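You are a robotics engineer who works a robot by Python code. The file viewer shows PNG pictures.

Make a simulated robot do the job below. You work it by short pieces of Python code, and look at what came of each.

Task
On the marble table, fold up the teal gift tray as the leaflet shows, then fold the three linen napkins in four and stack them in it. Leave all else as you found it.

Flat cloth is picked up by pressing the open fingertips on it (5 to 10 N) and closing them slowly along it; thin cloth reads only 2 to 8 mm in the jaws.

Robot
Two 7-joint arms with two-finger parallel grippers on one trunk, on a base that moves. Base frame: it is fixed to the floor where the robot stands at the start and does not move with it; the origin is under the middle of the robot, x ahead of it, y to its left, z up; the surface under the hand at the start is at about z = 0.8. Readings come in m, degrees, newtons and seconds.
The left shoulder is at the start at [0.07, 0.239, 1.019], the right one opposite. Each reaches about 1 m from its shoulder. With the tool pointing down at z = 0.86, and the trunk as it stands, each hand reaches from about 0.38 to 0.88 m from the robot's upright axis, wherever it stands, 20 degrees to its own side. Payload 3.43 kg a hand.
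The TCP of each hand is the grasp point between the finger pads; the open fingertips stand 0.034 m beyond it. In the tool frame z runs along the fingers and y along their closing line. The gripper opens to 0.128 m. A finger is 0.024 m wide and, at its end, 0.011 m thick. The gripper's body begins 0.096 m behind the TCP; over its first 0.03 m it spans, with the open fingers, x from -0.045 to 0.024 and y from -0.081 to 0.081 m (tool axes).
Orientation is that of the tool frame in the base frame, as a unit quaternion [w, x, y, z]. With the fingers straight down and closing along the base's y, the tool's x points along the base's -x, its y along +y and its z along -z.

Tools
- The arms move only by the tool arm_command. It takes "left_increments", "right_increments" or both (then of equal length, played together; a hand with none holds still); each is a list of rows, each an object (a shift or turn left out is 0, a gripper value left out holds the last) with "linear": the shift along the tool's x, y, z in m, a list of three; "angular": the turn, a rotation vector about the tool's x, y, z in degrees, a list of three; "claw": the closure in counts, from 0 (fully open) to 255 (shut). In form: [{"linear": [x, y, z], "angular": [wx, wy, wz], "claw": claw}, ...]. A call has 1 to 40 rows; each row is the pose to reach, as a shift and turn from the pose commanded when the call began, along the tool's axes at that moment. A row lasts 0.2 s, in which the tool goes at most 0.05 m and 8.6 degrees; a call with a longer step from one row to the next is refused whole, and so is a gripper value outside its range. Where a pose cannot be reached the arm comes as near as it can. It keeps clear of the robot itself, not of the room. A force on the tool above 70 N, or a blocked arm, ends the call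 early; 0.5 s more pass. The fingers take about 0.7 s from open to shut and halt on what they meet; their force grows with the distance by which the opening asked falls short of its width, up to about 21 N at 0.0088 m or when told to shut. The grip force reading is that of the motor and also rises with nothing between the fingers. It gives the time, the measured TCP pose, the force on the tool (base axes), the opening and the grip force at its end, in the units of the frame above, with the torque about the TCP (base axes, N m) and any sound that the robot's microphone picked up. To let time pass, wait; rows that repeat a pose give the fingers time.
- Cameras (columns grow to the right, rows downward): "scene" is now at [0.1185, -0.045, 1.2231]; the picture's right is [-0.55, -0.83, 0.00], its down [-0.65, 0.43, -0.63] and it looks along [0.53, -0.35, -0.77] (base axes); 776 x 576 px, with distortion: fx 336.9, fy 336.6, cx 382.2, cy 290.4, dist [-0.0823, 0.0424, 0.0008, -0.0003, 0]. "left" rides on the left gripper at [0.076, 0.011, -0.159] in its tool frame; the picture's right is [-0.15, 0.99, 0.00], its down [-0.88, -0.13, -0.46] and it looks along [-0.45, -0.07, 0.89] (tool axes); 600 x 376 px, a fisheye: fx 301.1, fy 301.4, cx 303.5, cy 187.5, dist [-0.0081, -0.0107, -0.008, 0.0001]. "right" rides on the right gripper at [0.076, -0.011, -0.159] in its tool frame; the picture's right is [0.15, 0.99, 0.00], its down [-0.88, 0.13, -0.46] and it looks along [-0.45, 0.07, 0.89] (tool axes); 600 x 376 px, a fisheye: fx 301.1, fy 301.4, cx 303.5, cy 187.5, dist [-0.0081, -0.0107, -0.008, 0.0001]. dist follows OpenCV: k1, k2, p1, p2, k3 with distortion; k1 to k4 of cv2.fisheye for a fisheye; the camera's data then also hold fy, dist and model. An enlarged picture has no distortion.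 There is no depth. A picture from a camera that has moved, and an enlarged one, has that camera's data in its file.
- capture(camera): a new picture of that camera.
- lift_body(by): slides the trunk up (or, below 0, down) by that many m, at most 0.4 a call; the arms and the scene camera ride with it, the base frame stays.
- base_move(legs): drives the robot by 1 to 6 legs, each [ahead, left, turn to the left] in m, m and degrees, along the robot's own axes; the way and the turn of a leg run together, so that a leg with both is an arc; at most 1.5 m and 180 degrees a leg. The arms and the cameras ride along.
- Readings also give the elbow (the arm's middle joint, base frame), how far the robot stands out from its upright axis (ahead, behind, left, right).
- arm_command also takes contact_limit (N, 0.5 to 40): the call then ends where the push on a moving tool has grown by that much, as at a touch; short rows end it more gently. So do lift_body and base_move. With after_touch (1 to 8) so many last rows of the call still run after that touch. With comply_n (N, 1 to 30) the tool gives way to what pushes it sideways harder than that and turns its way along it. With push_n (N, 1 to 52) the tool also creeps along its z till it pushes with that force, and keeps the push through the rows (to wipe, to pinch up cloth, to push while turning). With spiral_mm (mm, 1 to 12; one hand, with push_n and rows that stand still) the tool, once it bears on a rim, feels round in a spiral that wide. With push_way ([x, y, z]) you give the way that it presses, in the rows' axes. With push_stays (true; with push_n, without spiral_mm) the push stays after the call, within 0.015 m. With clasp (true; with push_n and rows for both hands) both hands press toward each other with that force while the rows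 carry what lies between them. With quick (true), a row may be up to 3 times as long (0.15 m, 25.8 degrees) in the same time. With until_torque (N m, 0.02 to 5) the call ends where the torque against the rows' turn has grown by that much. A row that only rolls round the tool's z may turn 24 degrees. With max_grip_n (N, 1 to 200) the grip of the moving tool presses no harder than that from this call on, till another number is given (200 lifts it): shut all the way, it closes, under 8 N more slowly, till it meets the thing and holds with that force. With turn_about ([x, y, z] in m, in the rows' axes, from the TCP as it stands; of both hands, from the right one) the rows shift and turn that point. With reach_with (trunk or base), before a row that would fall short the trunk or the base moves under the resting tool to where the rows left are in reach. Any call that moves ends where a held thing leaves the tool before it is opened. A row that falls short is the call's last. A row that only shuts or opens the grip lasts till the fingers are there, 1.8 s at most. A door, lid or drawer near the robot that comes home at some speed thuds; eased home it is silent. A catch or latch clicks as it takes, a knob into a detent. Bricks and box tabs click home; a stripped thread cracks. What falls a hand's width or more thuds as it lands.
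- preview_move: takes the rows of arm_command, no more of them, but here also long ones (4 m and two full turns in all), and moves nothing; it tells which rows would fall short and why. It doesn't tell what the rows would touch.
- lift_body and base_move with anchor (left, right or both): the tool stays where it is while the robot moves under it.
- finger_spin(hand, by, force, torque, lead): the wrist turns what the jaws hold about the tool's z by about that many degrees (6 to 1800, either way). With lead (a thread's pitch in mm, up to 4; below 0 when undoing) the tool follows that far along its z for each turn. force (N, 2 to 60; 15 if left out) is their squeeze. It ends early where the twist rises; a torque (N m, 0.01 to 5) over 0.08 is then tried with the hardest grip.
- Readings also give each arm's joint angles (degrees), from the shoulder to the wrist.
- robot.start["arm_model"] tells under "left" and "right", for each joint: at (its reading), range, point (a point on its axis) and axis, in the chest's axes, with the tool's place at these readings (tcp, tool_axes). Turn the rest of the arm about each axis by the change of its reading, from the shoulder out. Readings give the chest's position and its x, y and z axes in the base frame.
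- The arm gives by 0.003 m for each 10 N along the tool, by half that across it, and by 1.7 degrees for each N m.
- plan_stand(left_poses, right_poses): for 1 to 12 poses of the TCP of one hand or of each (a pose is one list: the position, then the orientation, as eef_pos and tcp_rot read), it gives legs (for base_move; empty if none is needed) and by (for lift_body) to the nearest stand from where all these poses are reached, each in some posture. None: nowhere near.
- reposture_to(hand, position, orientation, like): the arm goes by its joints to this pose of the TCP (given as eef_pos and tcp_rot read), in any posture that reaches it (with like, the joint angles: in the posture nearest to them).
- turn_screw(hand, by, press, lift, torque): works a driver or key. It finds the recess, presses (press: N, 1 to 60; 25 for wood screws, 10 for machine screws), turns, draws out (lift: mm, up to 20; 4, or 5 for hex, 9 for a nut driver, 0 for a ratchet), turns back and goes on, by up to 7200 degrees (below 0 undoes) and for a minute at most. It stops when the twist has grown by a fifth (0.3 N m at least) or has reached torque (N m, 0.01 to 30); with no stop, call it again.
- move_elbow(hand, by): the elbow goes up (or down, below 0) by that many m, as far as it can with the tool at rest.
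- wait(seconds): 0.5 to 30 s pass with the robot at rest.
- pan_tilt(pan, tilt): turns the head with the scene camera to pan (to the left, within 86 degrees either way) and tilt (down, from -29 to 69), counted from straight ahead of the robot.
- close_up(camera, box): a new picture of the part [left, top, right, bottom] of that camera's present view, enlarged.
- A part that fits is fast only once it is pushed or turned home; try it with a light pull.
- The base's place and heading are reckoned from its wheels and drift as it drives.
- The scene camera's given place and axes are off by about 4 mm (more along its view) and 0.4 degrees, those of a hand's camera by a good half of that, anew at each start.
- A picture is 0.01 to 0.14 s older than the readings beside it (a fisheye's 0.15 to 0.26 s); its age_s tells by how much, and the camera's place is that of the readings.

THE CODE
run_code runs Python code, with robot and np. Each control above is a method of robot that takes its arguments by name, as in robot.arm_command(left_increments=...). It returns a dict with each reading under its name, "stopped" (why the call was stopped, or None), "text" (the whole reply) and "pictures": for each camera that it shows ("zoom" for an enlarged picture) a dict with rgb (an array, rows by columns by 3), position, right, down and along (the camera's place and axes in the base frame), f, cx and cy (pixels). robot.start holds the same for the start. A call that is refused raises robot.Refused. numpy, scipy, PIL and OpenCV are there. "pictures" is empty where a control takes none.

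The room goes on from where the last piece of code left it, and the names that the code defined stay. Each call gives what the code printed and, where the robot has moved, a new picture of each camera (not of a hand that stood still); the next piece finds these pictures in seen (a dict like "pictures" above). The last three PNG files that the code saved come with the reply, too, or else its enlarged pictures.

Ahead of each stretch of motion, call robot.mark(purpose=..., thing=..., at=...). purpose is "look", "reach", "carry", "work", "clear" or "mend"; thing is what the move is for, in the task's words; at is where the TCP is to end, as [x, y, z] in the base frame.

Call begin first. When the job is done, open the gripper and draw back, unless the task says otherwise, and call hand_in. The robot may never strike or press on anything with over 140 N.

Request:
begin()

```text
The code runs in /workdir/runs/start0.
time: 0.0
left_eef_pos: [0.6485, -0.0113, 0.9802]
left_tcp_rot: [0.0, -0.001, 1.0, 0.0]
left_contact_force: [0.0, 0.0, 0.0]
left_torque: [0.0, 0.0, 0.0]
left_opening: 0.1281
left_gripper_force: 0.1
left_joint angles: [110.5, 9.3, -92.3, 72.7, 108.9, -96.8, 64.2]
left_elbow: [0.471, 0.277, 1.167]
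right_eef_pos: [0.3501, -0.48, 0.9717]
right_tcp_rot: [0.0, 0.0, 1.0, 0.001]
right_contact_force: [0.0, 0.0, 0.0]
right_torque: [0.0, 0.0, 0.0]
right_opening: 0.1281
right_gripper_force: 0.0
right_joint angles: [18.7, 108.2, 2.3, 126.3, -63.2, 96.4, -144.8]
right_elbow: [0.058, -0.646, 1.157]
trunk travel left (down, up): [-0.499, 0.441]
robot x, y, heading: [0.0019, -0.0007, -0.1]
stands out: [0.7, 0.3, 0.35, 0.73]
chest position: [0.0033, -0.002, 1.0187]
chest axes: [[1.0, 0.0001, -0.0033], [-0.0001, 1.0, 0.0019], [0.0033, -0.0019, 1.0]]
head pan, tilt: [-33.5, 50.5]
at 0 s; pictures: scene, right, left
```

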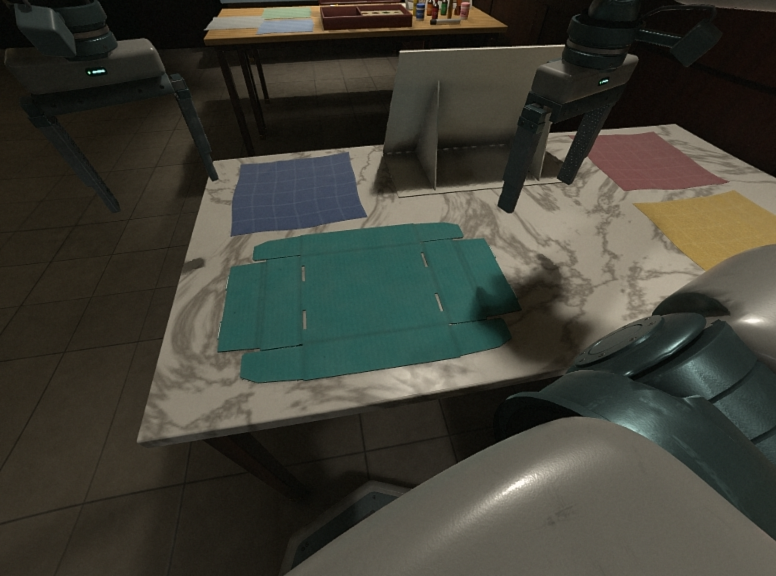

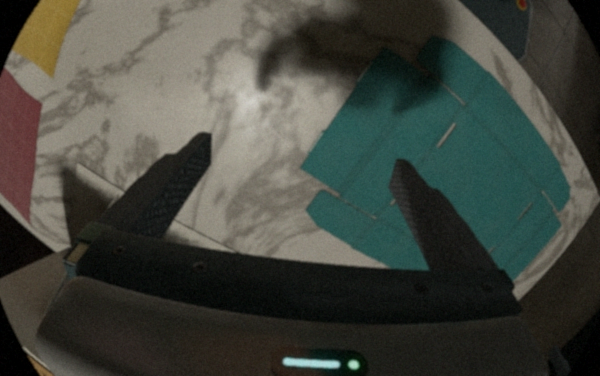

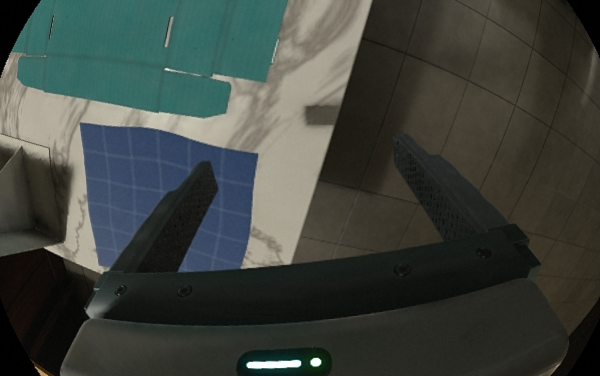

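```python
import json, os
print(os.getcwd())
print({k:(v if k not in('pictures','text') else '...') for k,v in robot.start.items()})
for k,p in robot.start['pictures'].items():
    print(k,{a:(b if a!='rgb' else b.shape) for a,b in p.items()})
r=robot.close_up(camera='scene',box=[180,180,560,420])
print(r['text'])
r=robot.close_up(camera='scene',box=[360,20,640,220])
r=robot.close_up(camera='scene',box=[180,0,520,140])
```

```text
/workdir/runs/start0
{'stopped': None, 'text': '...', 'time': 0.0, 'left_eef_pos': [0.6485, -0.0113, 0.9802], 'left_tcp_rot': [0.0, -0.001, 1.0, 0.0], 'left_contact_force': [0.0, 0.0, 0.0], 'left_torque': [0.0, 0.0, 0.0], 'left_opening': 0.1281, 'left_gripper_force': 0.1, 'left_joint angles': [110.5, 9.3, -92.3, 72.7, 108.9, -96.8, 64.2], 'left_elbow': [0.471, 0.277, 1.167], 'right_eef_pos': [0.3501, -0.48, 0.9717], 'right_tcp_rot': [0.0, 0.0, 1.0, 0.001], 'right_contact_force': [0.0, 0.0, 0.0], 'right_torque': [0.0, 0.0, 0.0], 'right_opening': 0.1281, 'right_gripper_force': 0.0, 'right_joint angles': [18.7, 108.2, 2.3, 126.3, -63.2, 96.4, -144.8], 'right_elbow': [0.058, -0.646, 1.157], 'trunk travel left (down, up)': [-0.499, 0.441], 'robot x, y, heading': [0.0019, -0.0007, -0.1], 'stands out': [0.7, 0.3, 0.35, 0.73], 'chest position': [0.0033, -0.002, 1.0187], 'chest axes': [[1.0, 0.0001, -0.0033], [-0.0001, 1.0, 0.0019], [0.0033, -0.0019, 1.0]], 'head pan, tilt': [-33.5, 50.5], 'pictures': '...', 'arm_model': {'left': {'at': [110.46, 9.34, -92.3, 72.69, 108.91, -96.81, 64.18], 'range': [[-66.0, 170.0], [-23.0, 147.0], [-147.0, 147.0], [2.0, 144.0], [-164.0, 164.0], [-115.0, 115.0], [-172.0, 172.0]], 'point': [[0.0667, 0.1652, 0.0003], [0.0667, 0.2414, 0.0001], [0.1854, 0.2623, 0.0448], [0.4677, 0.279, 0.1497], [0.5415, 0.1975, 0.1737], [0.6406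, -0.0068, 0.2021], [0.641, -0.007, 0.1471]], 'axis': [[0.0, -1.0, 0.0019], [-0.3526, 0.0018, 0.9358], [-0.9234, -0.1629, -0.3476], [0.3462, 0.0379, -0.9374], [-0.4332, 0.8927, -0.1239], [-0.8994, -0.437, -0.0042], [-0.0061, 0.003, 1.0]], 'slides': [False, False, False, False, False, False, False], 'tcp': [0.6421, -0.0075, -0.0339], 'tool_axes': [[-1.0, -0.0016, -0.0061], [-0.0015, 1.0, -0.003], [0.0061, -0.003, -1.0]]}, 'right': {'at': [18.74, 108.19, 2.32, 126.28, -63.19, 96.39, -144.79], 'range': [[-66.0, 170.0], [-23.0, 147.0], [-147.0, 147.0], [2.0, 144.0], [-164.0, 164.0], [-115.0, 115.0], [-172.0, 172.0]], 'point': [[0.0667, -0.1613, 0.0009], [0.0667, -0.2375, 0.001], [0.0537, -0.3595, 0.0392], [0.0537, -0.6438, 0.1401], [0.1565, -0.6068, 0.1672], [0.3423, -0.4758, 0.1934], [0.3427, -0.4759, 0.1384]], 'axis': [[0.0, -1.0, 0.0019], [-0.946, -0.0006, -0.3243], [-0.1012, -0.9495, 0.2971], [-0.3461, 0.3136, 0.8842], [0.8118, 0.5726, 0.1147], [-0.5759, 0.8175, -0.0052], [0.0058, -0.0023, -1.0]], 'slides': [False, False, False, False, False, False, False], 'tcp': [0.3437, -0.4763, -0.0426], 'tool_axes': [[-1.0, 0.0007, -0.0058], [0.0008, 1.0, -0.0023], [0.0058, -0.0023, -1.0]]}}}
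scene {'position': array([ 0.1185, -0.045 ,  1.2231]), 'right': array([-5.522e-01, -8.337e-01,  2.000e-04]), 'down': array([-0.6454,  0.4273, -0.6332]), 'along': array([ 0.5278, -0.3498, -0.774 ]), 'f': 336.9, 'cx': 382.2, 'cy': 290.4, 'fy': 336.6, 'dist': array([-0.0823,  0.0424,  0.0008, -0.0003,  0.    ]), 'model': 'radial', 'age_s': 0.021, 'rgb': (576, 776, 3)}
right {'position': array([ 0.2742, -0.4909,  1.1313]), 'right': array([-0.1465,  0.9892,  0.0022]), 'down': array([0.8806, 0.1294, 0.4557]), 'along': array([ 0.4505,  0.0687, -0.8901]), 'f': 301.1, 'cx': 303.5, 'cy': 187.5, 'fy': 301.4, 'dist': array([-0.0081, -0.0107, -0.008 ,  0.0001]), 'model': 'fisheye', 'age_s': 0.26, 'rgb': (376, 600, 3)}
left {'position': array([ 5.7110e-01, -1.0000e-04,  1.1404e+00]), 'right': array([0.144 , 0.9896, 0.0014]), 'down': array([ 0.8808, -0.1289,  0.4554]), 'along': array([ 0.4508, -0.0643, -0.8903]), 'f': 301.1, 'cx': 303.5, 'cy': 187.5, 'fy': 301.4, 'dist': array([-0.0081, -0.0107, -0.008 ,  0.0001]), 'model': 'fisheye', 'age_s': 0.197, 'rgb': (376, 600, 3)}
1.98 times; it has an f, cx and cy of its own
at 0 s; pictures: 002_zoom.png, 003_zoom.png, 004_zoom.png
```

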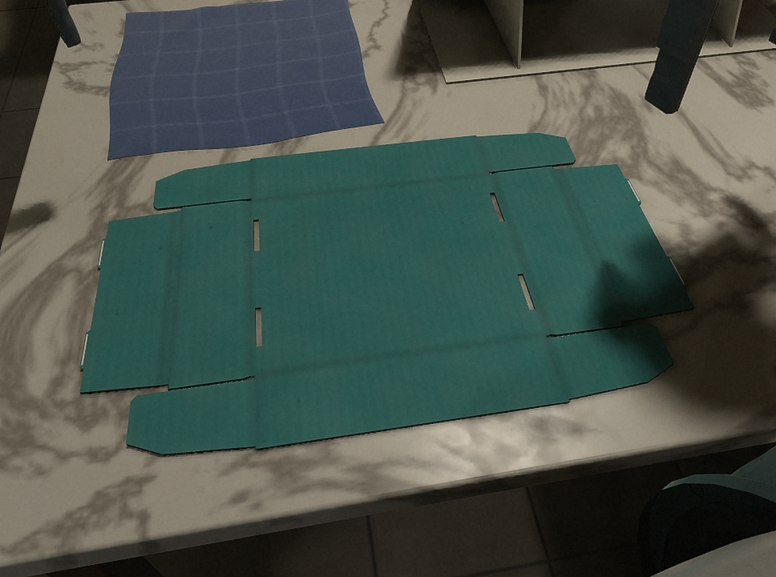

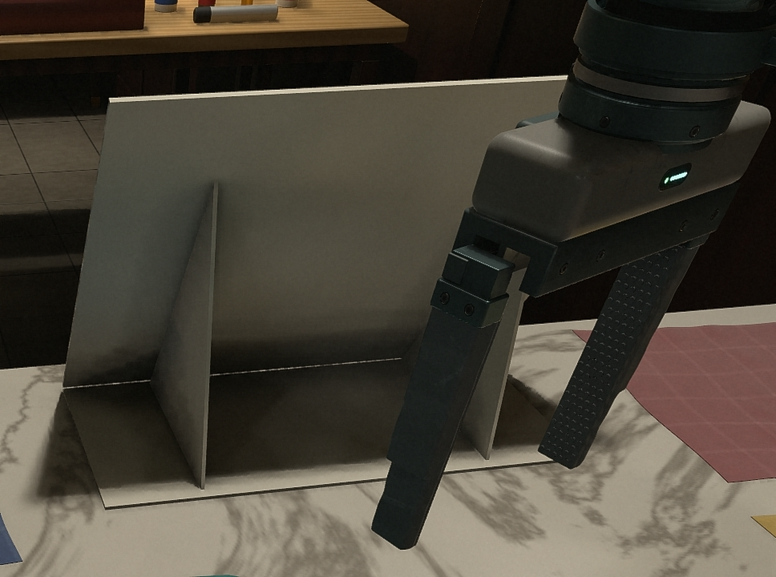

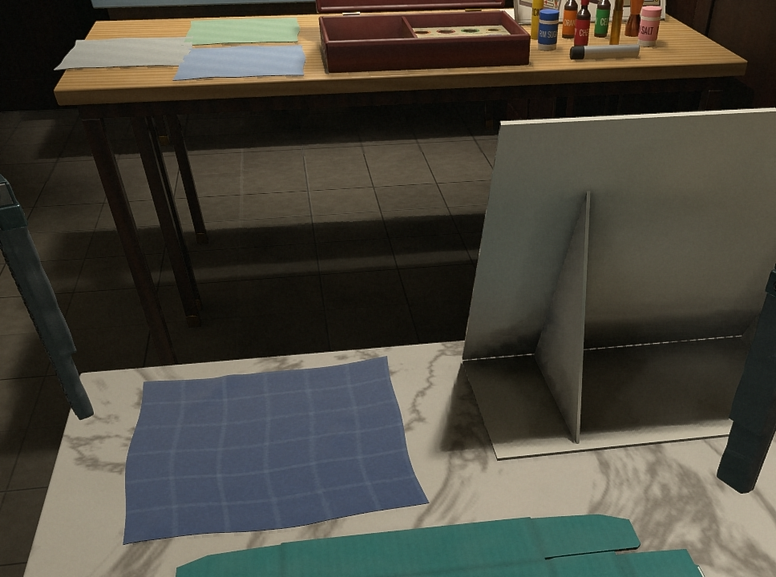

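```python
import cv2
from PIL import Image, ImageDraw
from scipy.spatial.transform import Rotation as Rot
np.set_printoptions(precision=4,suppress=True,linewidth=160)
def camR(p): return np.array([p['right'],p['down'],p['along']],float)
def Kof(p): return np.array([[p['f'],0,p['cx']],[0,p.get('fy',p['f']),p['cy']],[0,0,1.]])
def proj(p,P):
    P=np.atleast_2d(np.array(P,float)); X=(P-np.array(p['position']))@camR(p).T
    m=p.get('model'); f=p['f']; fy=p.get('fy',f)
    if m=='fisheye':
        r=np.hypot(X[:,0],X[:,1]); th=np.arctan2(r,X[:,2]); k=p['dist']
        td=th*(1+k[0]*th**2+k[1]*th**4+k[2]*th**6+k[3]*th**8); s=td/np.maximum(r,1e-9)
        x=X[:,0]*s;y=X[:,1]*s
        bad=th>1.35
    else:
        x=X[:,0]/X[:,2];y=X[:,1]/X[:,2]; bad=X[:,2]<0.01
        if m=='radial':
            k=p['dist'];r2=x*x+y*y;c=1+k[0]*r2+k[1]*r2**2+k[4]*r2**3
            x,y=x*c+2*k[2]*x*y+k[3]*(r2+2*x*x), y*c+k[2]*(r2+2*y*y)+2*k[3]*x*y
    o=np.stack([f*x+p['cx'],fy*y+p['cy']],1); o[bad]=-1e4
    return o
def ray(p,uv):
    uv=np.array(uv,float).reshape(-1,1,2); m=p.get('model')
    if m=='fisheye': n=cv2.fisheye.undistortPoints(uv,Kof(p),np.array(p['dist'],float)).reshape(-1,2)
    elif m=='radial': n=cv2.undistortPointsIter(uv,Kof(p),np.array(p['dist'],float),None,None,(3,50,1e-9)).reshape(-1,2)
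    else: n=(uv.reshape(-1,2)-[p['cx'],p['cy']])/[p['f'],p.get('fy',p['f'])]
    d=np.c_[n,np.ones(len(n))]@camR(p); return d/np.linalg.norm(d,axis=1,keepdims=True)
def onz(p,uv,z):
    d=ray(p,uv);o=np.array(p['position']);return o+d*((z-o[2])/d[:,2])[:,None]
def tri(obs):
    A=np.zeros((3,3));b=np.zeros(3)
    for p,uv in obs:
        d=ray(p,uv)[0];M=np.eye(3)-np.outer(d,d);A+=M;b+=M@np.array(p['position'])
    X=np.linalg.solve(A,b)
    return X,[float(np.linalg.norm(np.cross(X-np.array(p['position']),ray(p,uv)[0]))) for p,uv in obs]
S0=robot.start['pictures']
for nm,obs in {'blue near-left':[(S0['scene'],(231,235)),(S0['left'],(258,153))],'blue near-right':[(S0['scene'],(367,217)),(S0['left'],(80,124))],
 'flap':[(S0['scene'],(521,310)),(S0['right'],(385,47))],'flap2':[(S0['scene'],(486,238)),(S0['right'],(301,167))]}.items():
    print(nm,tri(obs))
print(onz(S0['scene'],[(137,443),(213,160),(676,124),(520,380),(776,178),(398,197),(383,152),(560,181)],0.8))
print(r['pictures']['zoom'].keys())
```

```text
blue near-left (array([ 0.6911, -0.0726,  0.7929]), [0.0013926453567852852, 0.0013926453567852022])
blue near-right (array([ 0.5958, -0.327 ,  0.7912]), [0.005465657946912632, 0.005465657946912655])
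flap (array([ 0.2574, -0.4013,  0.793 ]), [0.001533929850421121, 0.00153392985042106])
flap2 (array([ 0.4121, -0.4731,  0.7971]), [0.0039584725140728765, 0.0039584725140727394])
[[ 0.3718  0.145   0.8   ]
 [ 0.9867 -0.1177  0.8   ]
 [ 0.4582 -1.3027  0.8   ]
 [ 0.1736 -0.3052  0.8   ]
 [ 0.1845 -1.1856  0.8   ]
 [ 0.6019 -0.4054  0.8   ]
 [ 0.7786 -0.4848  0.8   ]
 [ 0.4527 -0.7564  0.8   ]]
dict_keys(['position', 'right', 'down', 'along', 'f', 'cx', 'cy', 'age_s', 'rgb'])
at 0 s; pictures: none, as the robot has not moved
```

```python
def ortho(p,O,ex,ey,xr,yr,z,res=0.001,grid=0.05,gain=1.0,name=None):
    # picture: right=+ex , up=+ey
    xs=np.arange(xr[0],xr[1],res);ys=np.arange(yr[1],yr[0],-res)
    X,Y=np.meshgrid(xs,ys);P=np.array(O)[None,:2]+X.reshape(-1,1)*np.array(ex)[None,:2]+Y.reshape(-1,1)*np.array(ey)[None,:2]
    P=np.c_[P,np.full(len(P),z)]
    uv=proj(p,P).astype(np.float32)
    im=cv2.remap(np.ascontiguousarray(p['rgb']),uv[:,0].reshape(X.shape),uv[:,1].reshape(X.shape),cv2.INTER_CUBIC)
    im=np.clip(im.astype(float)*gain,0,255).astype(np.uint8)
    if grid:
        I=Image.fromarray(im);d=ImageDraw.Draw(I,'RGBA')
        for g in np.arange(np.ceil(xr[0]/grid-1e-9)*grid,xr[1],grid):
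            u=(g-xr[0])/res;d.line([(u,0),(u,im.shape[0])],fill=(255,255,0,60));d.text((u+2,2),f'{g:.2f}',fill=(255,255,0,255))
        for g in np.arange(np.ceil(yr[0]/grid-1e-9)*grid,yr[1],grid):
            v=(yr[1]-g)/res;d.line([(0,v),(im.shape[1],v)],fill=(255,255,0,60));d.text((2,v+2),f'{g:.2f}',fill=(255,255,0,255))
        im=np.array(I)
    if name: Image.fromarray(im).save(name)
    return im
c=onz(S0['scene'],[(137,443),(213,160),(676,124),(520,380)],0.794);print(c)
ex=c[3]-c[0];ex/=np.linalg.norm(ex);print(np.degrees(np.arctan2(ex[1],ex[0])), np.degrees(np.arctan2(*(c[1]-c[0])[1::-1])),np.degrees(np.arctan2(*(c[2]-c[1])[1::-1])))
ey=np.array([-ex[1],ex[0],0])
ortho(S0['scene'],c[0],ex,ey,(-0.1,1.5),(-0.2,0.9),0.794,res=0.00125,grid=0.1,gain=1.4,name='map.png');
```

```text
[[ 0.3753  0.1477  0.794 ]
 [ 0.999  -0.1188  0.794 ]
 [ 0.463  -1.3205  0.794 ]
 [ 0.1744 -0.3088  0.794 ]]
-113.75966532452235 -23.132830745739145 -114.03995321971007
at 0 s; pictures: map.png
```

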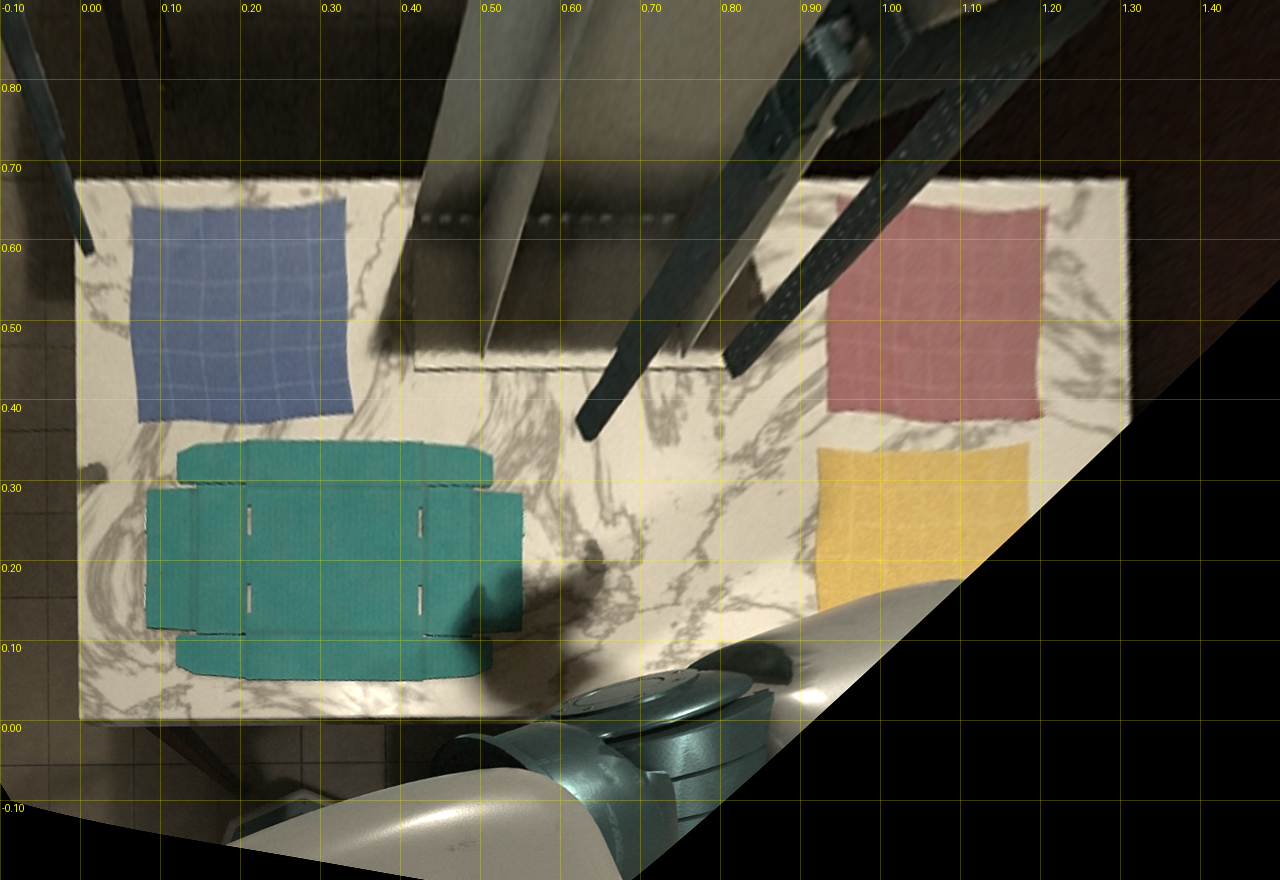

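```python
Z={}
def zoom(cam,box,name=None,gain=1.0):
    p=robot.close_up(camera=cam,box=list(box))['pictures']['zoom']
    if name: Image.fromarray(np.clip(p['rgb']*float(gain),0,255).astype(np.uint8)).save(name)
    return p
Z['a']=zoom('scene',[200,280,340,390],'a.png',1.6)
Z['b']=zoom('scene',[405,265,545,375],'b.png',1.6)
Z['c']=zoom('left',[170,10,310,130],'c.png',1.3)
```

```text
at 0 s; pictures: a.png, b.png, c.png
```

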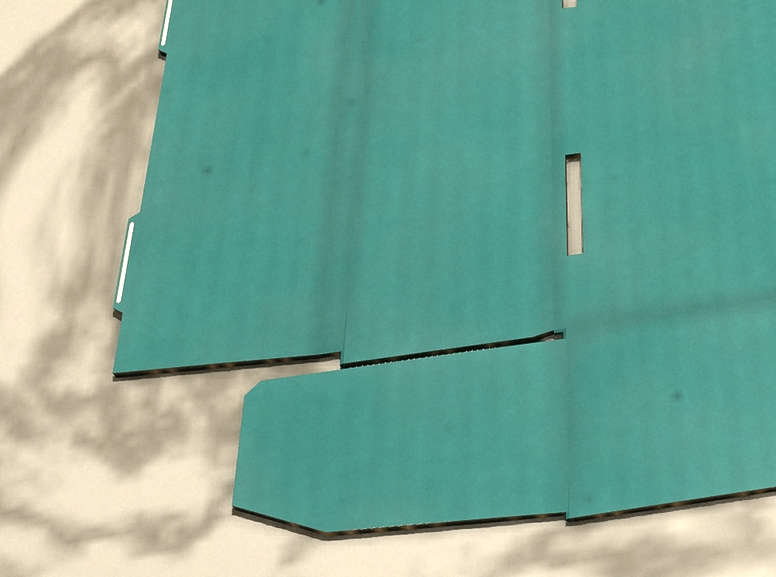

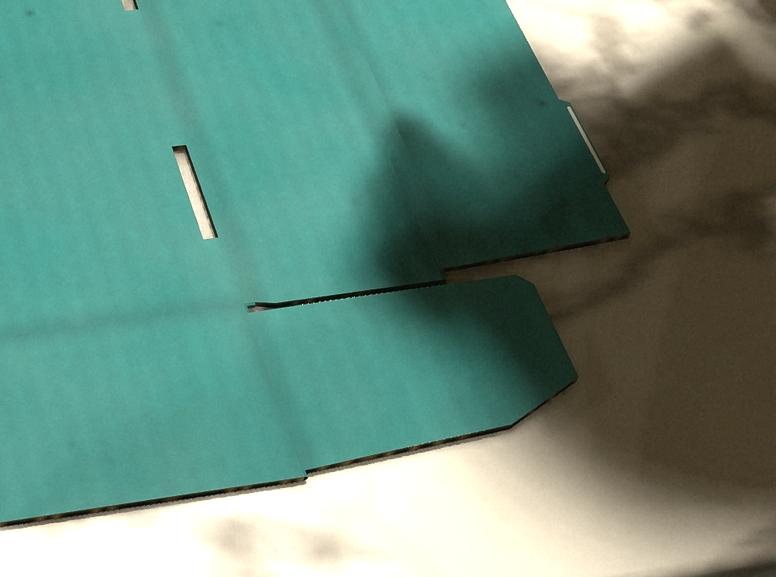

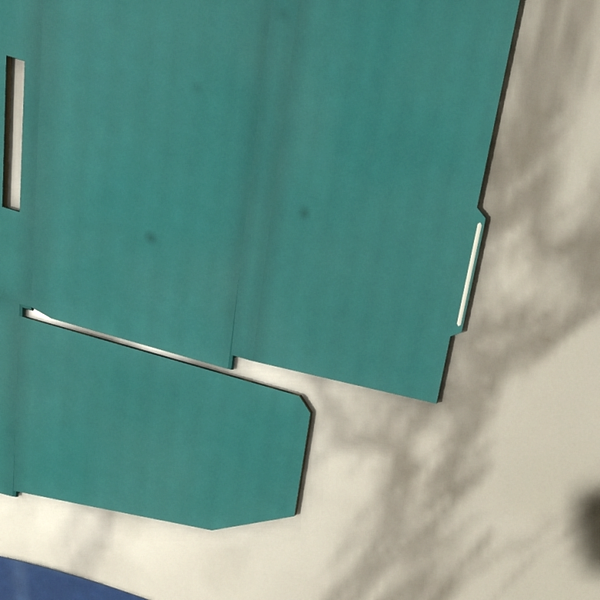

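```python
TO=np.array([0.3753,0.1477,0.0]); TA=np.radians(-113.76)
EX=np.array([np.cos(TA),np.sin(TA),0]);EY=np.array([-np.sin(TA),np.cos(TA),0]);EZ=np.array([0,0,1.])
TM=np.array([EX,EY,EZ]).T
def toT(P): return (np.array(P,float)-TO)@TM
def toB(Q): return TO+np.array(Q,float)@TM.T
def onplane(p,uv,P0,n):
    d=ray(p,uv);o=np.array(p['position']);return o+d*(((np.array(P0)-o)@n)/(d@n))[:,None]
Z['l']=zoom('scene',[360,20,640,220])
b=toT(onz(Z['l'],[(64,387),(106,507)],0.796));print(b)
print(toT(onplane(Z['l'],[(109,102),(110,97)],toB(b[0]),EX)))
print('robot',toT([0,0,0]),'L',toT(robot.start['left_eef_pos']),'R',toT(robot.start['right_eef_pos']))
print('other table',toT(onz(S0['scene'],[(205,40),(507,27)],0.79)))
Z['d']=zoom('left',[0,0,200,130],'d.png',1.3)
Z['e']=zoom('right',[290,20,490,250],'e.png',1.5)
Z['f']=zoom('right',[420,100,600,290],'f.png',1.5)
```

```text
[[0.4175 0.6266 0.796 ]
 [0.4184 0.4362 0.796 ]]
[[0.4175 0.4733 1.0564]
 [0.4175 0.471  1.0595]]
robot [ 0.2864 -0.284   0.    ] L [0.0354 0.3141 0.9802] R [0.5847 0.2298 0.9717]
other table [[-0.2271  1.8485  0.79  ]
 [ 1.2824  1.8323  0.79  ]]
at 0 s; pictures: d.png, e.png, f.png
```

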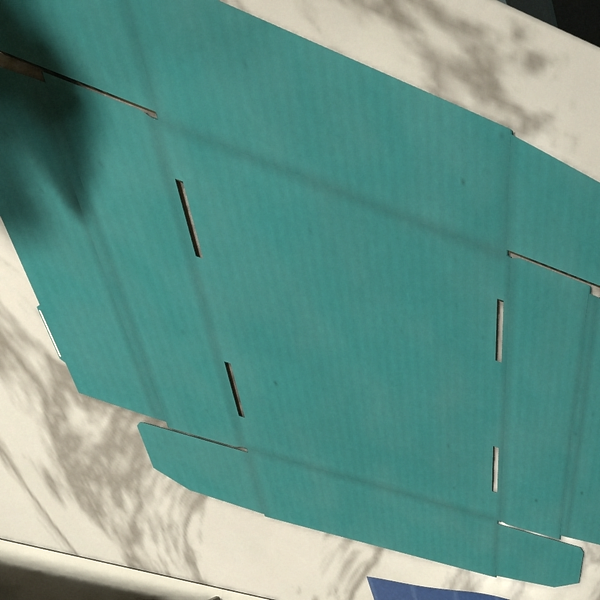

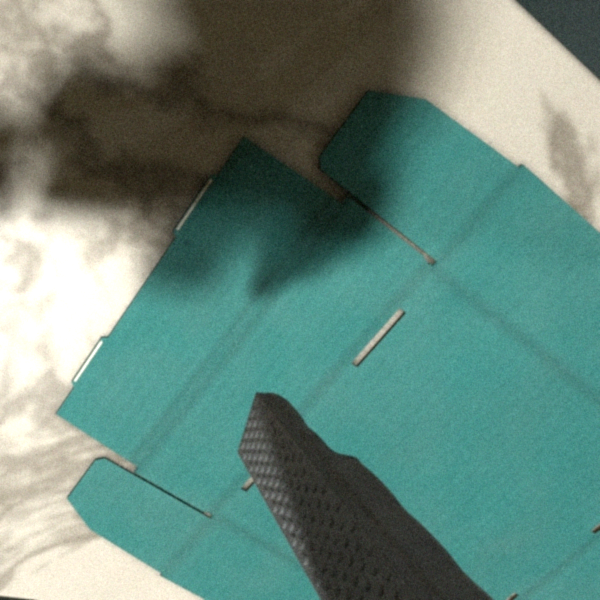

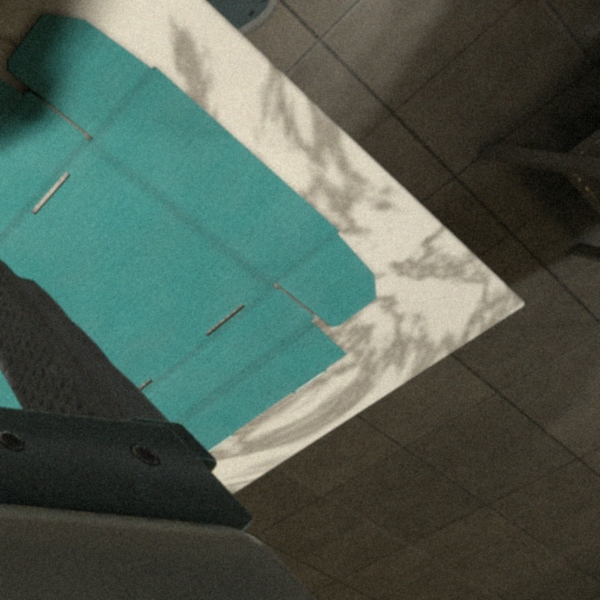

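```python
ST=dict(robot.start)
def upd(r,show=True):
    for k,v in r.items():
        if k not in('pictures',): ST[k]=v
    if show: rep(r)
    return r
def Rq(q): return Rot.from_quat([q[1],q[2],q[3],q[0]]).as_matrix()
def qR(R):
    q=Rot.from_matrix(R).as_quat();return [float(q[3]),float(q[0]),float(q[1]),float(q[2])]
def meas(h): return np.array(ST[h+'_eef_pos'],float),Rq(ST[h+'_tcp_rot'])
def rep(r):
    print('t',r.get('time'),'stopped:',r.get('stopped'))
    for h in('left','right'):
        if h+'_eef_pos' in r:
            p,R=meas(h);RT=TM.T@R
            print(' ',h[0],'T',toT(p),'x',RT[:,0].round(2),'z',RT[:,2].round(2),'F',(np.array(r[h+'_contact_force'])@TM).round(1),'M',(np.array(r[h+'_torque'])@TM).round(2),'open',r[h+'_opening'],'g',r[h+'_gripper_force'],'\n     q',r[h+'_joint angles'],'elb',toT(r[h+'_elbow']).round(2))
    known=('time','left_','right_','trunk travel','robot x','stands out','chest','head pan')
    for l in r.get('text','').split('\n'):
        if l.strip() and not l.startswith(known): print('  >',l)
robot.mark(purpose='look',thing='leaflet',at=[0.35,-0.48,1.15])
r=upd(robot.lift_body(by=0.18))
r=upd(robot.base_move(legs=[[0,0,-23.7]]))
print(r['text'])
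```

```text
t 2.8 stopped: None
  l T [0.0356 0.3145 1.1594] x [ 0.4  -0.91  0.  ] z [-0. -0. -1.] F [ 0.6 -0.6 -0.2] M [ 0.11  0.12 -0.01] open 0.1281 g 0.1 
     q [110.3, 9.4, -92.1, 72.8, 108.7, -96.9, 64.3] elb [-0.16  0.04  1.35]
  r T [0.5849 0.2304 1.1512] x [ 0.4  -0.92  0.  ] z [-0. -0. -1.] F [ 0.  -0.3 -0.1] M [ 0.06  0.02 -0.02] open 0.1281 g 0.0 
     q [18.8, 108.0, 2.2, 126.3, -63.2, 96.5, -144.7] elb [0.85 0.03 1.34]
t 4.5 stopped: None
  l T [0.2884 0.3656 1.1597] x [ 0.01 -1.    0.  ] z [-0. -0. -1.] F [-0.2 -0.4  0. ] M [ 0.09 -0.05  0.  ] open 0.1281 g 0.0 
     q [110.3, 9.4, -92.1, 72.7, 108.7, -97.0, 64.2] elb [0.   0.18 1.35]
  r T [0.761  0.0728 1.1521] x [ 0.01 -1.    0.  ] z [-0. -0. -1.] F [-0.4  0.1  0.4] M [-0.01 -0.06 -0.01] open 0.1281 g 0.1 
     q [18.7, 108.2, 2.4, 126.4, -63.1, 96.4, -144.7] elb [ 0.93 -0.22  1.34]
time: 4.5
left_eef_pos: [0.5937, -0.2636, 1.1597]
left_tcp_rot: [-0.001, 0.199, 0.98, 0.001]
left_contact_force: [-0.3, 0.4, 0.0]
left_torque: [-0.08, -0.06, 0.0]
left_opening: 0.1281
left_gripper_force: 0.0
left_joint angles: [110.3, 9.4, -92.1, 72.7, 108.7, -97.0, 64.2]
left_elbow: [0.543, 0.07, 1.347]
right_eef_pos: [0.1353, -0.5781, 1.1521]
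right_tcp_rot: [-0.001, 0.2, 0.98, 0.001]
right_contact_force: [0.2, 0.3, 0.4]
right_torque: [-0.05, 0.03, -0.01]
right_opening: 0.1281
right_gripper_force: 0.1
right_joint angles: [18.7, 108.2, 2.4, 126.4, -63.1, 96.4, -144.7]
right_elbow: [-0.2, -0.617, 1.338]
trunk travel left (down, up): [-0.68, 0.26]
robot x, y, heading: [0.0046, 0.0033, -22.5]
stands out: [0.7, 0.3, 0.35, 0.73]
chest position: [0.0036, -0.003, 1.1991]
chest axes: [[0.9202, -0.3915, -0.0036], [0.3915, 0.9202, 0.0012], [0.0029, -0.0025, 1.0]]
head pan, tilt: [-33.5, 50.5]
at 4 s; pictures: scene, right, left
```

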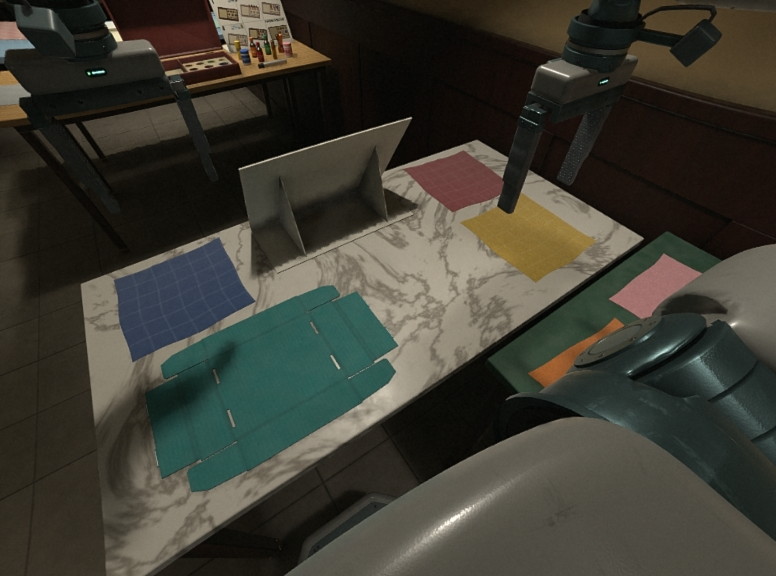

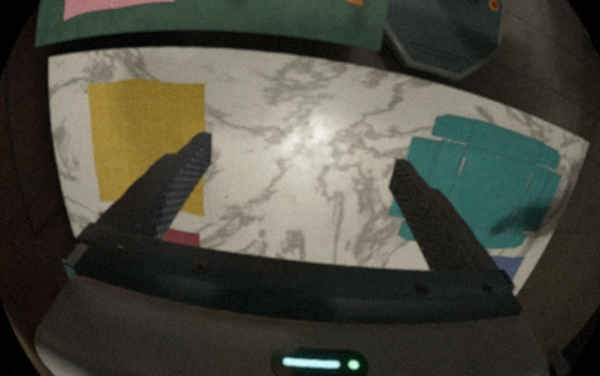

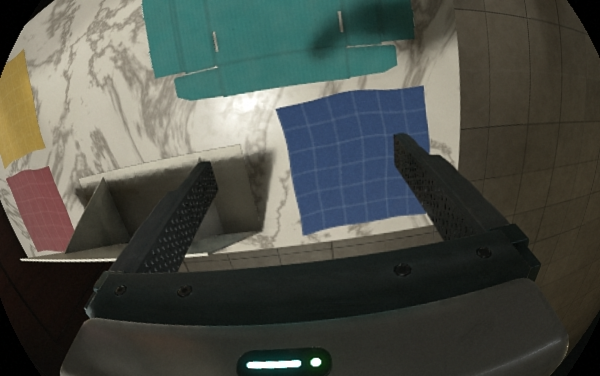

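```python
from scipy.interpolate import CubicSpline, PchipInterpolator
from scipy.spatial.transform import Slerp, RotationSpline
def nrm(v): v=np.array(v,float);return v/np.linalg.norm(v)
def rv(axis,deg): return Rot.from_rotvec(nrm(axis)*np.radians(deg)).as_matrix()
U,V,W=np.eye(3)
def down(yaw):
    # tool down, tool x (camera side) pointing at angle yaw in table axes (0=+u, 90=+v)
    x=np.array([np.cos(np.radians(yaw)),np.sin(np.radians(yaw)),0]);z=-W
    return np.array([x,np.cross(z,x),z]).T
def curT(h):
    p,R=meas(h);return toT(p),TM.T@R
def ang(R1,R2): return np.degrees(np.linalg.norm(Rot.from_matrix(R1.T@R2).as_rotvec()))
def dense(start,wps,smooth=True):
    # wps: list of (p,R[,claw]); returns dense p,R,claw + the effort along the path
    P=[np.array(start[0],float)];Rs=[start[1]];C=[start[2]]
    for w in wps:
        P.append(np.array(w[0],float) if w[0] is not None else P[-1]);Rs.append(w[1] if len(w)>1 and w[1] is not None else Rs[-1]);C.append(w[2] if len(w)>2 and w[2] is not None else C[-1])
    s=[0]
    for i in range(1,len(P)): s.append(s[-1]+max(np.linalg.norm(P[i]-P[i-1])/0.045,ang(Rs[i-1],Rs[i])/8,1e-3))
    t=np.linspace(0,s[-1],600)
    Pd=PchipInterpolator(s,np.array(P))(t) if smooth and len(P)>2 else np.array([np.interp(t,s,np.array(P)[:,k]) for k in range(3)]).T
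    Rd=Slerp(s,Rot.from_matrix(np.array(Rs)))(t)
    return Pd,Rd,np.interp(t,s,C)
def sample(D,v=0.04,w=8.0,n=None,ease=True):
    Pd,Rd,Cd=D
    dp=np.linalg.norm(np.diff(Pd,axis=0),axis=1)/v; da=np.degrees((Rd[:-1].inv()*Rd[1:]).magnitude())/w
    e=np.r_[0,np.cumsum(np.maximum(np.maximum(dp,da),1e-7))]
    n0=int(np.ceil(e[-1]+(1.0 if ease and e[-1]>1.5 else 0)-1e-6)); n0=max(n0,1)
    if n=='count': return n0
    n=max(n or 0,n0)
    st=np.ones(n)
    if ease and n>2: st[0]=0.6;st[-1]=0.4
    f=np.cumsum(st)/st.sum()*e[-1]
    idx=np.interp(f,e,np.arange(len(e)))
    g=np.arange(len(e))
    P=np.array([np.interp(idx,g,Pd[:,k]) for k in range(3)]).T
    R=Slerp(g,Rd)(np.clip(idx,0,g[-1])).as_matrix()
    return [(P[i],R[i],float(np.interp(idx[i],g,Cd))) for i in range(n)]
CLAW={'left':0,'right':0}; CMD={'left':None,'right':None}
def base_of(h): return CMD[h] if CMD[h] is not None else curT(h)
def rows_of(h,poses,base=None):
    p0,R0=base or base_of(h);rows=[]
    for q in poses:
        row={'linear':[float(a) for a in R0.T@(q[0]-p0)],'angular':[float(a) for a in np.degrees(Rot.from_matrix(R0.T@q[1]).as_rotvec())]}
        if len(q)>2 and q[2] is not None: row['claw']=int(round(q[2]))
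        rows.append(row)
    return rows
def plan(left=None,right=None,v=0.04,w=8.0,n=None,smooth=True,ease=True):
    D={h:dense((*base_of(h),CLAW[h]),x,smooth) for h,x in(('left',left),('right',right)) if x}
    N=max([sample(d,v,w,'count',ease) for d in D.values()]+[n or 0])
    return {h:sample(d,v,w,N,ease) for h,d in D.items()}
def preview(PL):
    r=robot.preview_move(**{h+'_increments':rows_of(h,p[:40]) for h,p in PL.items()});print(len(next(iter(PL.values()))),'rows:',r['text']);return r
def run(PL,keep=False,show=True,**kw):
    N=len(next(iter(PL.values())))
    for a in range(0,N,40):
        r=robot.arm_command(**{h+'_increments':rows_of(h,p[a:a+40]) for h,p in PL.items()},**kw)
        upd(r,False)
        for h,p in PL.items():
            last=p[a:a+40][-1]
            if len(last)>2 and last[2] is not None: CLAW[h]=last[2]
            CMD[h]=(last[0],last[1]) if (keep and not r['stopped']) else None
        if r['stopped']: break
    if show: rep(r)
    return r
def go(left=None,right=None,v=0.04,w=8.0,n=None,smooth=True,ease=True,keep=False,show=True,**kw):
    return run(plan(left,right,v,w,n,smooth,ease),keep,show,**kw)
def mark(purpose,thing,at): robot.mark(purpose=purpose,thing=thing,at=[float(a) for a in toB(at)])
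Rl=rv(U,8)@down(95)
print(Rl)
PL=plan(right=[([0.70,0.29,1.155],down(180)),([0.63,0.51,1.155],Rl)])
preview(PL)
S1={k:seen[k] for k in seen}
ortho(S1['scene'],TO,EX,EY,(-0.1,1.5),(-0.4,0.8),0.794,res=0.00125,grid=0.1,gain=1.4,name='map.png');
```

```text
[[-0.0872  0.9962  0.    ]
 [ 0.9865  0.0863  0.1392]
 [ 0.1386  0.0121 -0.9903]]
23 rows: right hand would fall short: row 22, 23 (row 22: joint 1, 2 at its end (1 is at the shoulder); short by 0.007 m and 2.0 degrees; another posture of the arm reaches the last pose; with reach_with the robot looks for a place from which the rows are in reach)
at 4 s; pictures: scene, map.png
```

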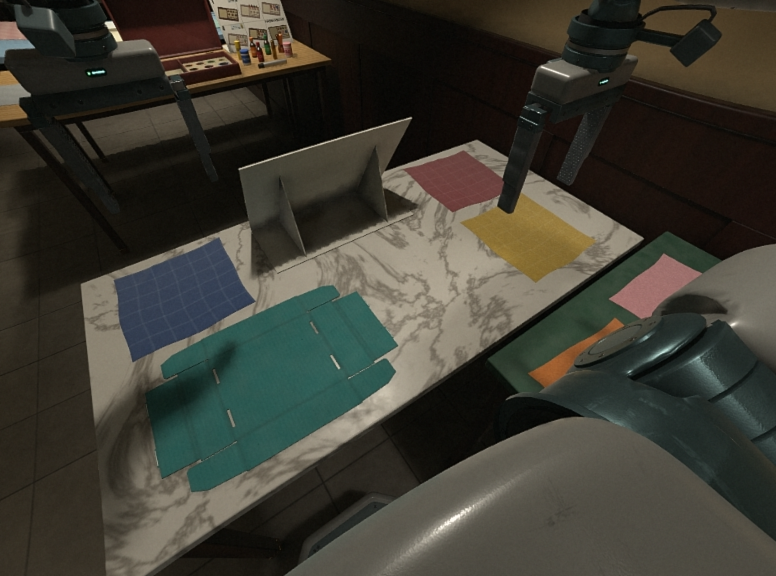

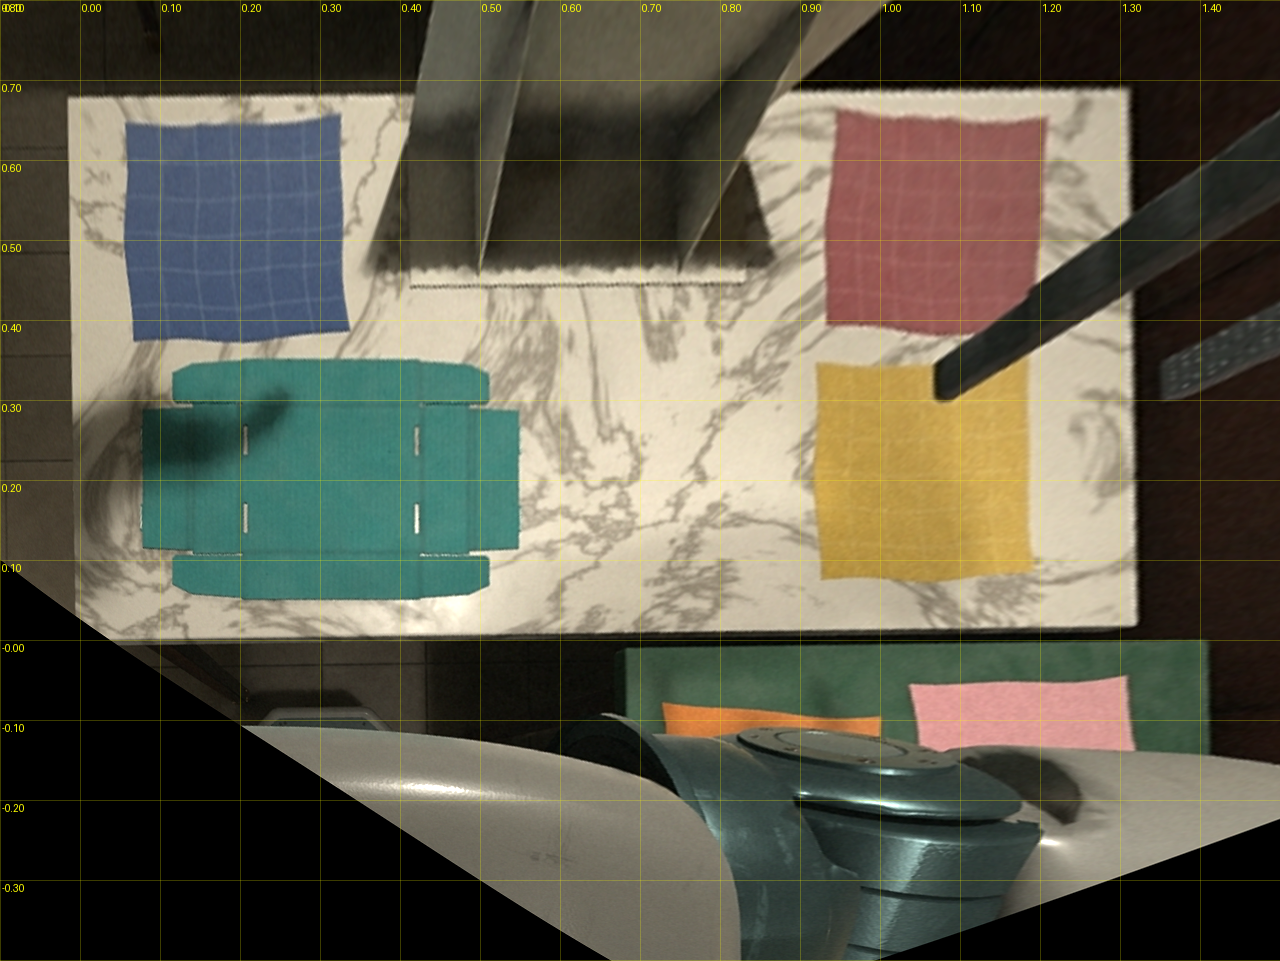

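```python
AM=robot.start['arm_model']
def fk_chest(h,q):
    m=AM[h];R=np.eye(3);t=np.zeros(3);pts=[];axs=[]
    for i in range(7):
        a=nrm(m['axis'][i]);p=np.array(m['point'][i])
        pts.append(R@p+t);axs.append(R@a)
        Ri=Rot.from_rotvec(a*np.radians(q[i]-m['at'][i])).as_matrix()
        t=R@(p-Ri@p)+t;R=R@Ri
    return R@np.array(m['tcp'])+t,R@np.array(m['tool_axes']).T,np.array(pts),np.array(axs)
def chestT():
    return toT(ST['chest position']),TM.T@np.array(ST['chest axes']).T
def fk(h,q,ch=None):
    c,C=ch or chestT();p,R,pts,axs=fk_chest(h,q);return c+C@p,C@R,c+pts@C.T,axs@C.T
for h in('left','right'):
    p,R,pts,axs=fk(h,ST[h+'_joint angles']);print(h,p,curT(h)[0],ang(R,curT(h)[1]));print(pts)
print(chestT())
for tgt,yaw,tilt in [([0.63,0.49,1.15],95,8),([0.63,0.48,1.14],95,8),([0.66,0.49,1.14],95,8),([0.63,0.51,1.15],95,14)]:
    preview(plan(right=[([0.70,0.29,1.15],down(180)),(tgt,rv(U,tilt)@down(yaw))]))
```

```text
left [0.2864 0.3628 1.1625] [0.2884 0.3656 1.1597] 0.2878112101635894
[[ 0.1217 -0.2148  1.1994]
 [ 0.0455 -0.2158  1.1992]
 [ 0.023  -0.0971  1.2432]
 [ 0.0026  0.1856  1.3464]
 [ 0.0832  0.2605  1.3702]
 [ 0.2862  0.3622  1.3985]
 [ 0.2863  0.3624  1.3435]]
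right [0.7589 0.0694 1.1546] [0.761  0.0728 1.1521] 0.2470989101111164
[[ 0.4481 -0.2108  1.1996]
 [ 0.5243 -0.2098  1.1996]
 [ 0.6465 -0.2211  1.2377]
 [ 0.9309 -0.2172  1.3384]
 [ 0.8924 -0.1149  1.3651]
 [ 0.7587  0.0691  1.3906]
 [ 0.7587  0.0692  1.3356]]
(array([ 0.2877, -0.2795,  1.1991]), array([[-0.0124, -0.9999,  0.0011],
       [ 0.9999, -0.0124,  0.0037],
       [-0.0036,  0.0012,  1.    ]]))
23 rows: every row is in reach
23 rows: every row is in reach
23 rows: every row is in reach
24 rows: every row is in reach
at 4 s; pictures: scene
```

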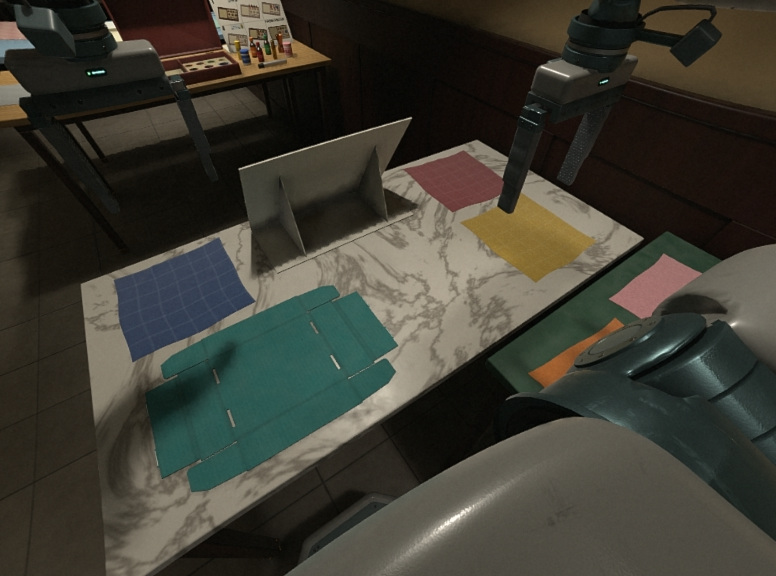

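```python
tgt=[0.64,0.50,1.148]
PL=plan(right=[([0.71,0.28,1.15],down(180)),(tgt,rv(U,12)@down(92))])
r=preview(PL)
if 'every row' in r['text']:
    mark('look','leaflet',tgt)
    run(PL)
```

```text
24 rows: every row is in reach
t 10.6 stopped: None
  l T [0.2889 0.3647 1.1599] x [ 0.01 -1.    0.  ] z [-0. -0. -1.] F [-0.2 -0.1  0. ] M [ 0.02 -0.04 -0.01] open 0.1281 g 0.1 
     q [110.4, 9.4, -92.1, 73.2, 108.8, -97.0, 64.7] elb [0.   0.18 1.35]
  r T [0.6398 0.4983 1.1497] x [-0.04  0.98  0.21] z [-0.    0.21 -0.98] F [-0.2  0.5 -0.2] M [-0.07 -0.03 -0.01] open 0.1281 g 0.0 
     q [-59.1, 145.9, 56.4, 63.1, -65.5, 77.5, 20.2] elb [0.74 0.12 1.37]
  > right joints allow a turn about the tool's z of: [150.0, -190.0]
at 11 s; pictures: scene, right
```

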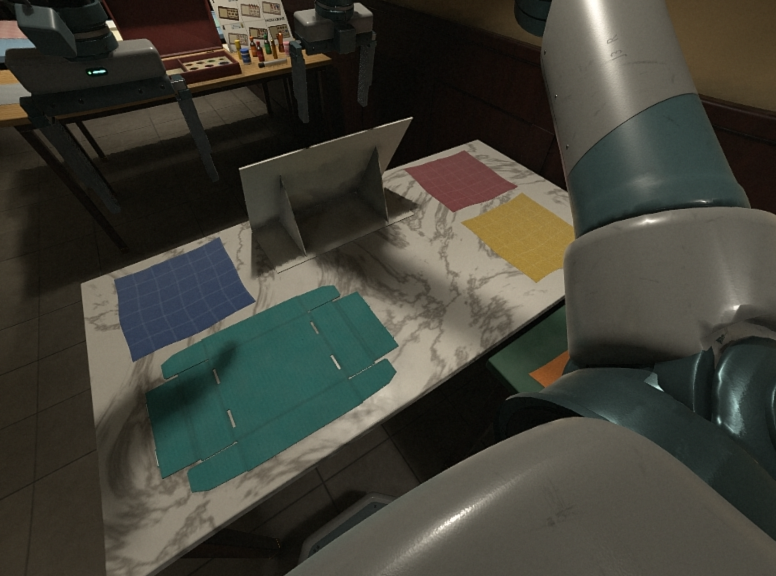

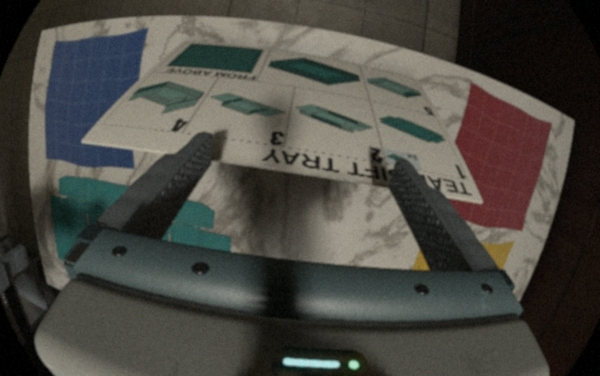

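```python
pr=seen['right']
n_l=toB([0,np.cos(np.radians(30.5)),np.sin(np.radians(30.5))])-TO; P_l=toB([0.42,0.63,0.796])
up_l=toB([0,-np.sin(np.radians(30.5)),np.cos(np.radians(30.5))])-TO
tiles=[]
for y0 in (25,105):
    for x0 in range(70,490,80):
        tiles.append(zoom('right',[x0,y0,x0+100,y0+100]))
res=0.0003
a=np.arange(0.85,0.39,-res);b=np.arange(0.32,-0.01,-res);A,B=np.meshgrid(a,b)
P=P_l+(A.reshape(-1,1)-0.42)*EX+B.reshape(-1,1)*up_l
acc=np.zeros(A.shape+(3,));wt=np.zeros(A.shape)
for p in tiles:
    uv=proj(p,P).astype(np.float32);H,Wd=p['rgb'].shape[:2]
    im=cv2.remap(np.ascontiguousarray(p['rgb']),uv[:,0].reshape(A.shape),uv[:,1].reshape(A.shape),cv2.INTER_LINEAR)
    w=np.clip(np.minimum(np.minimum(uv[:,0],Wd-1-uv[:,0]),np.minimum(uv[:,1],H-1-uv[:,1]))/40,0,1).reshape(A.shape)
    acc+=im*w[...,None];wt+=w
im=acc/np.maximum(wt,1e-6)[...,None]
LEAF=np.clip(im*1.6,0,255).astype(np.uint8)
Image.fromarray(LEAF).save('leaf.png')
```

```text
at 11 s; pictures: leaf.png
```

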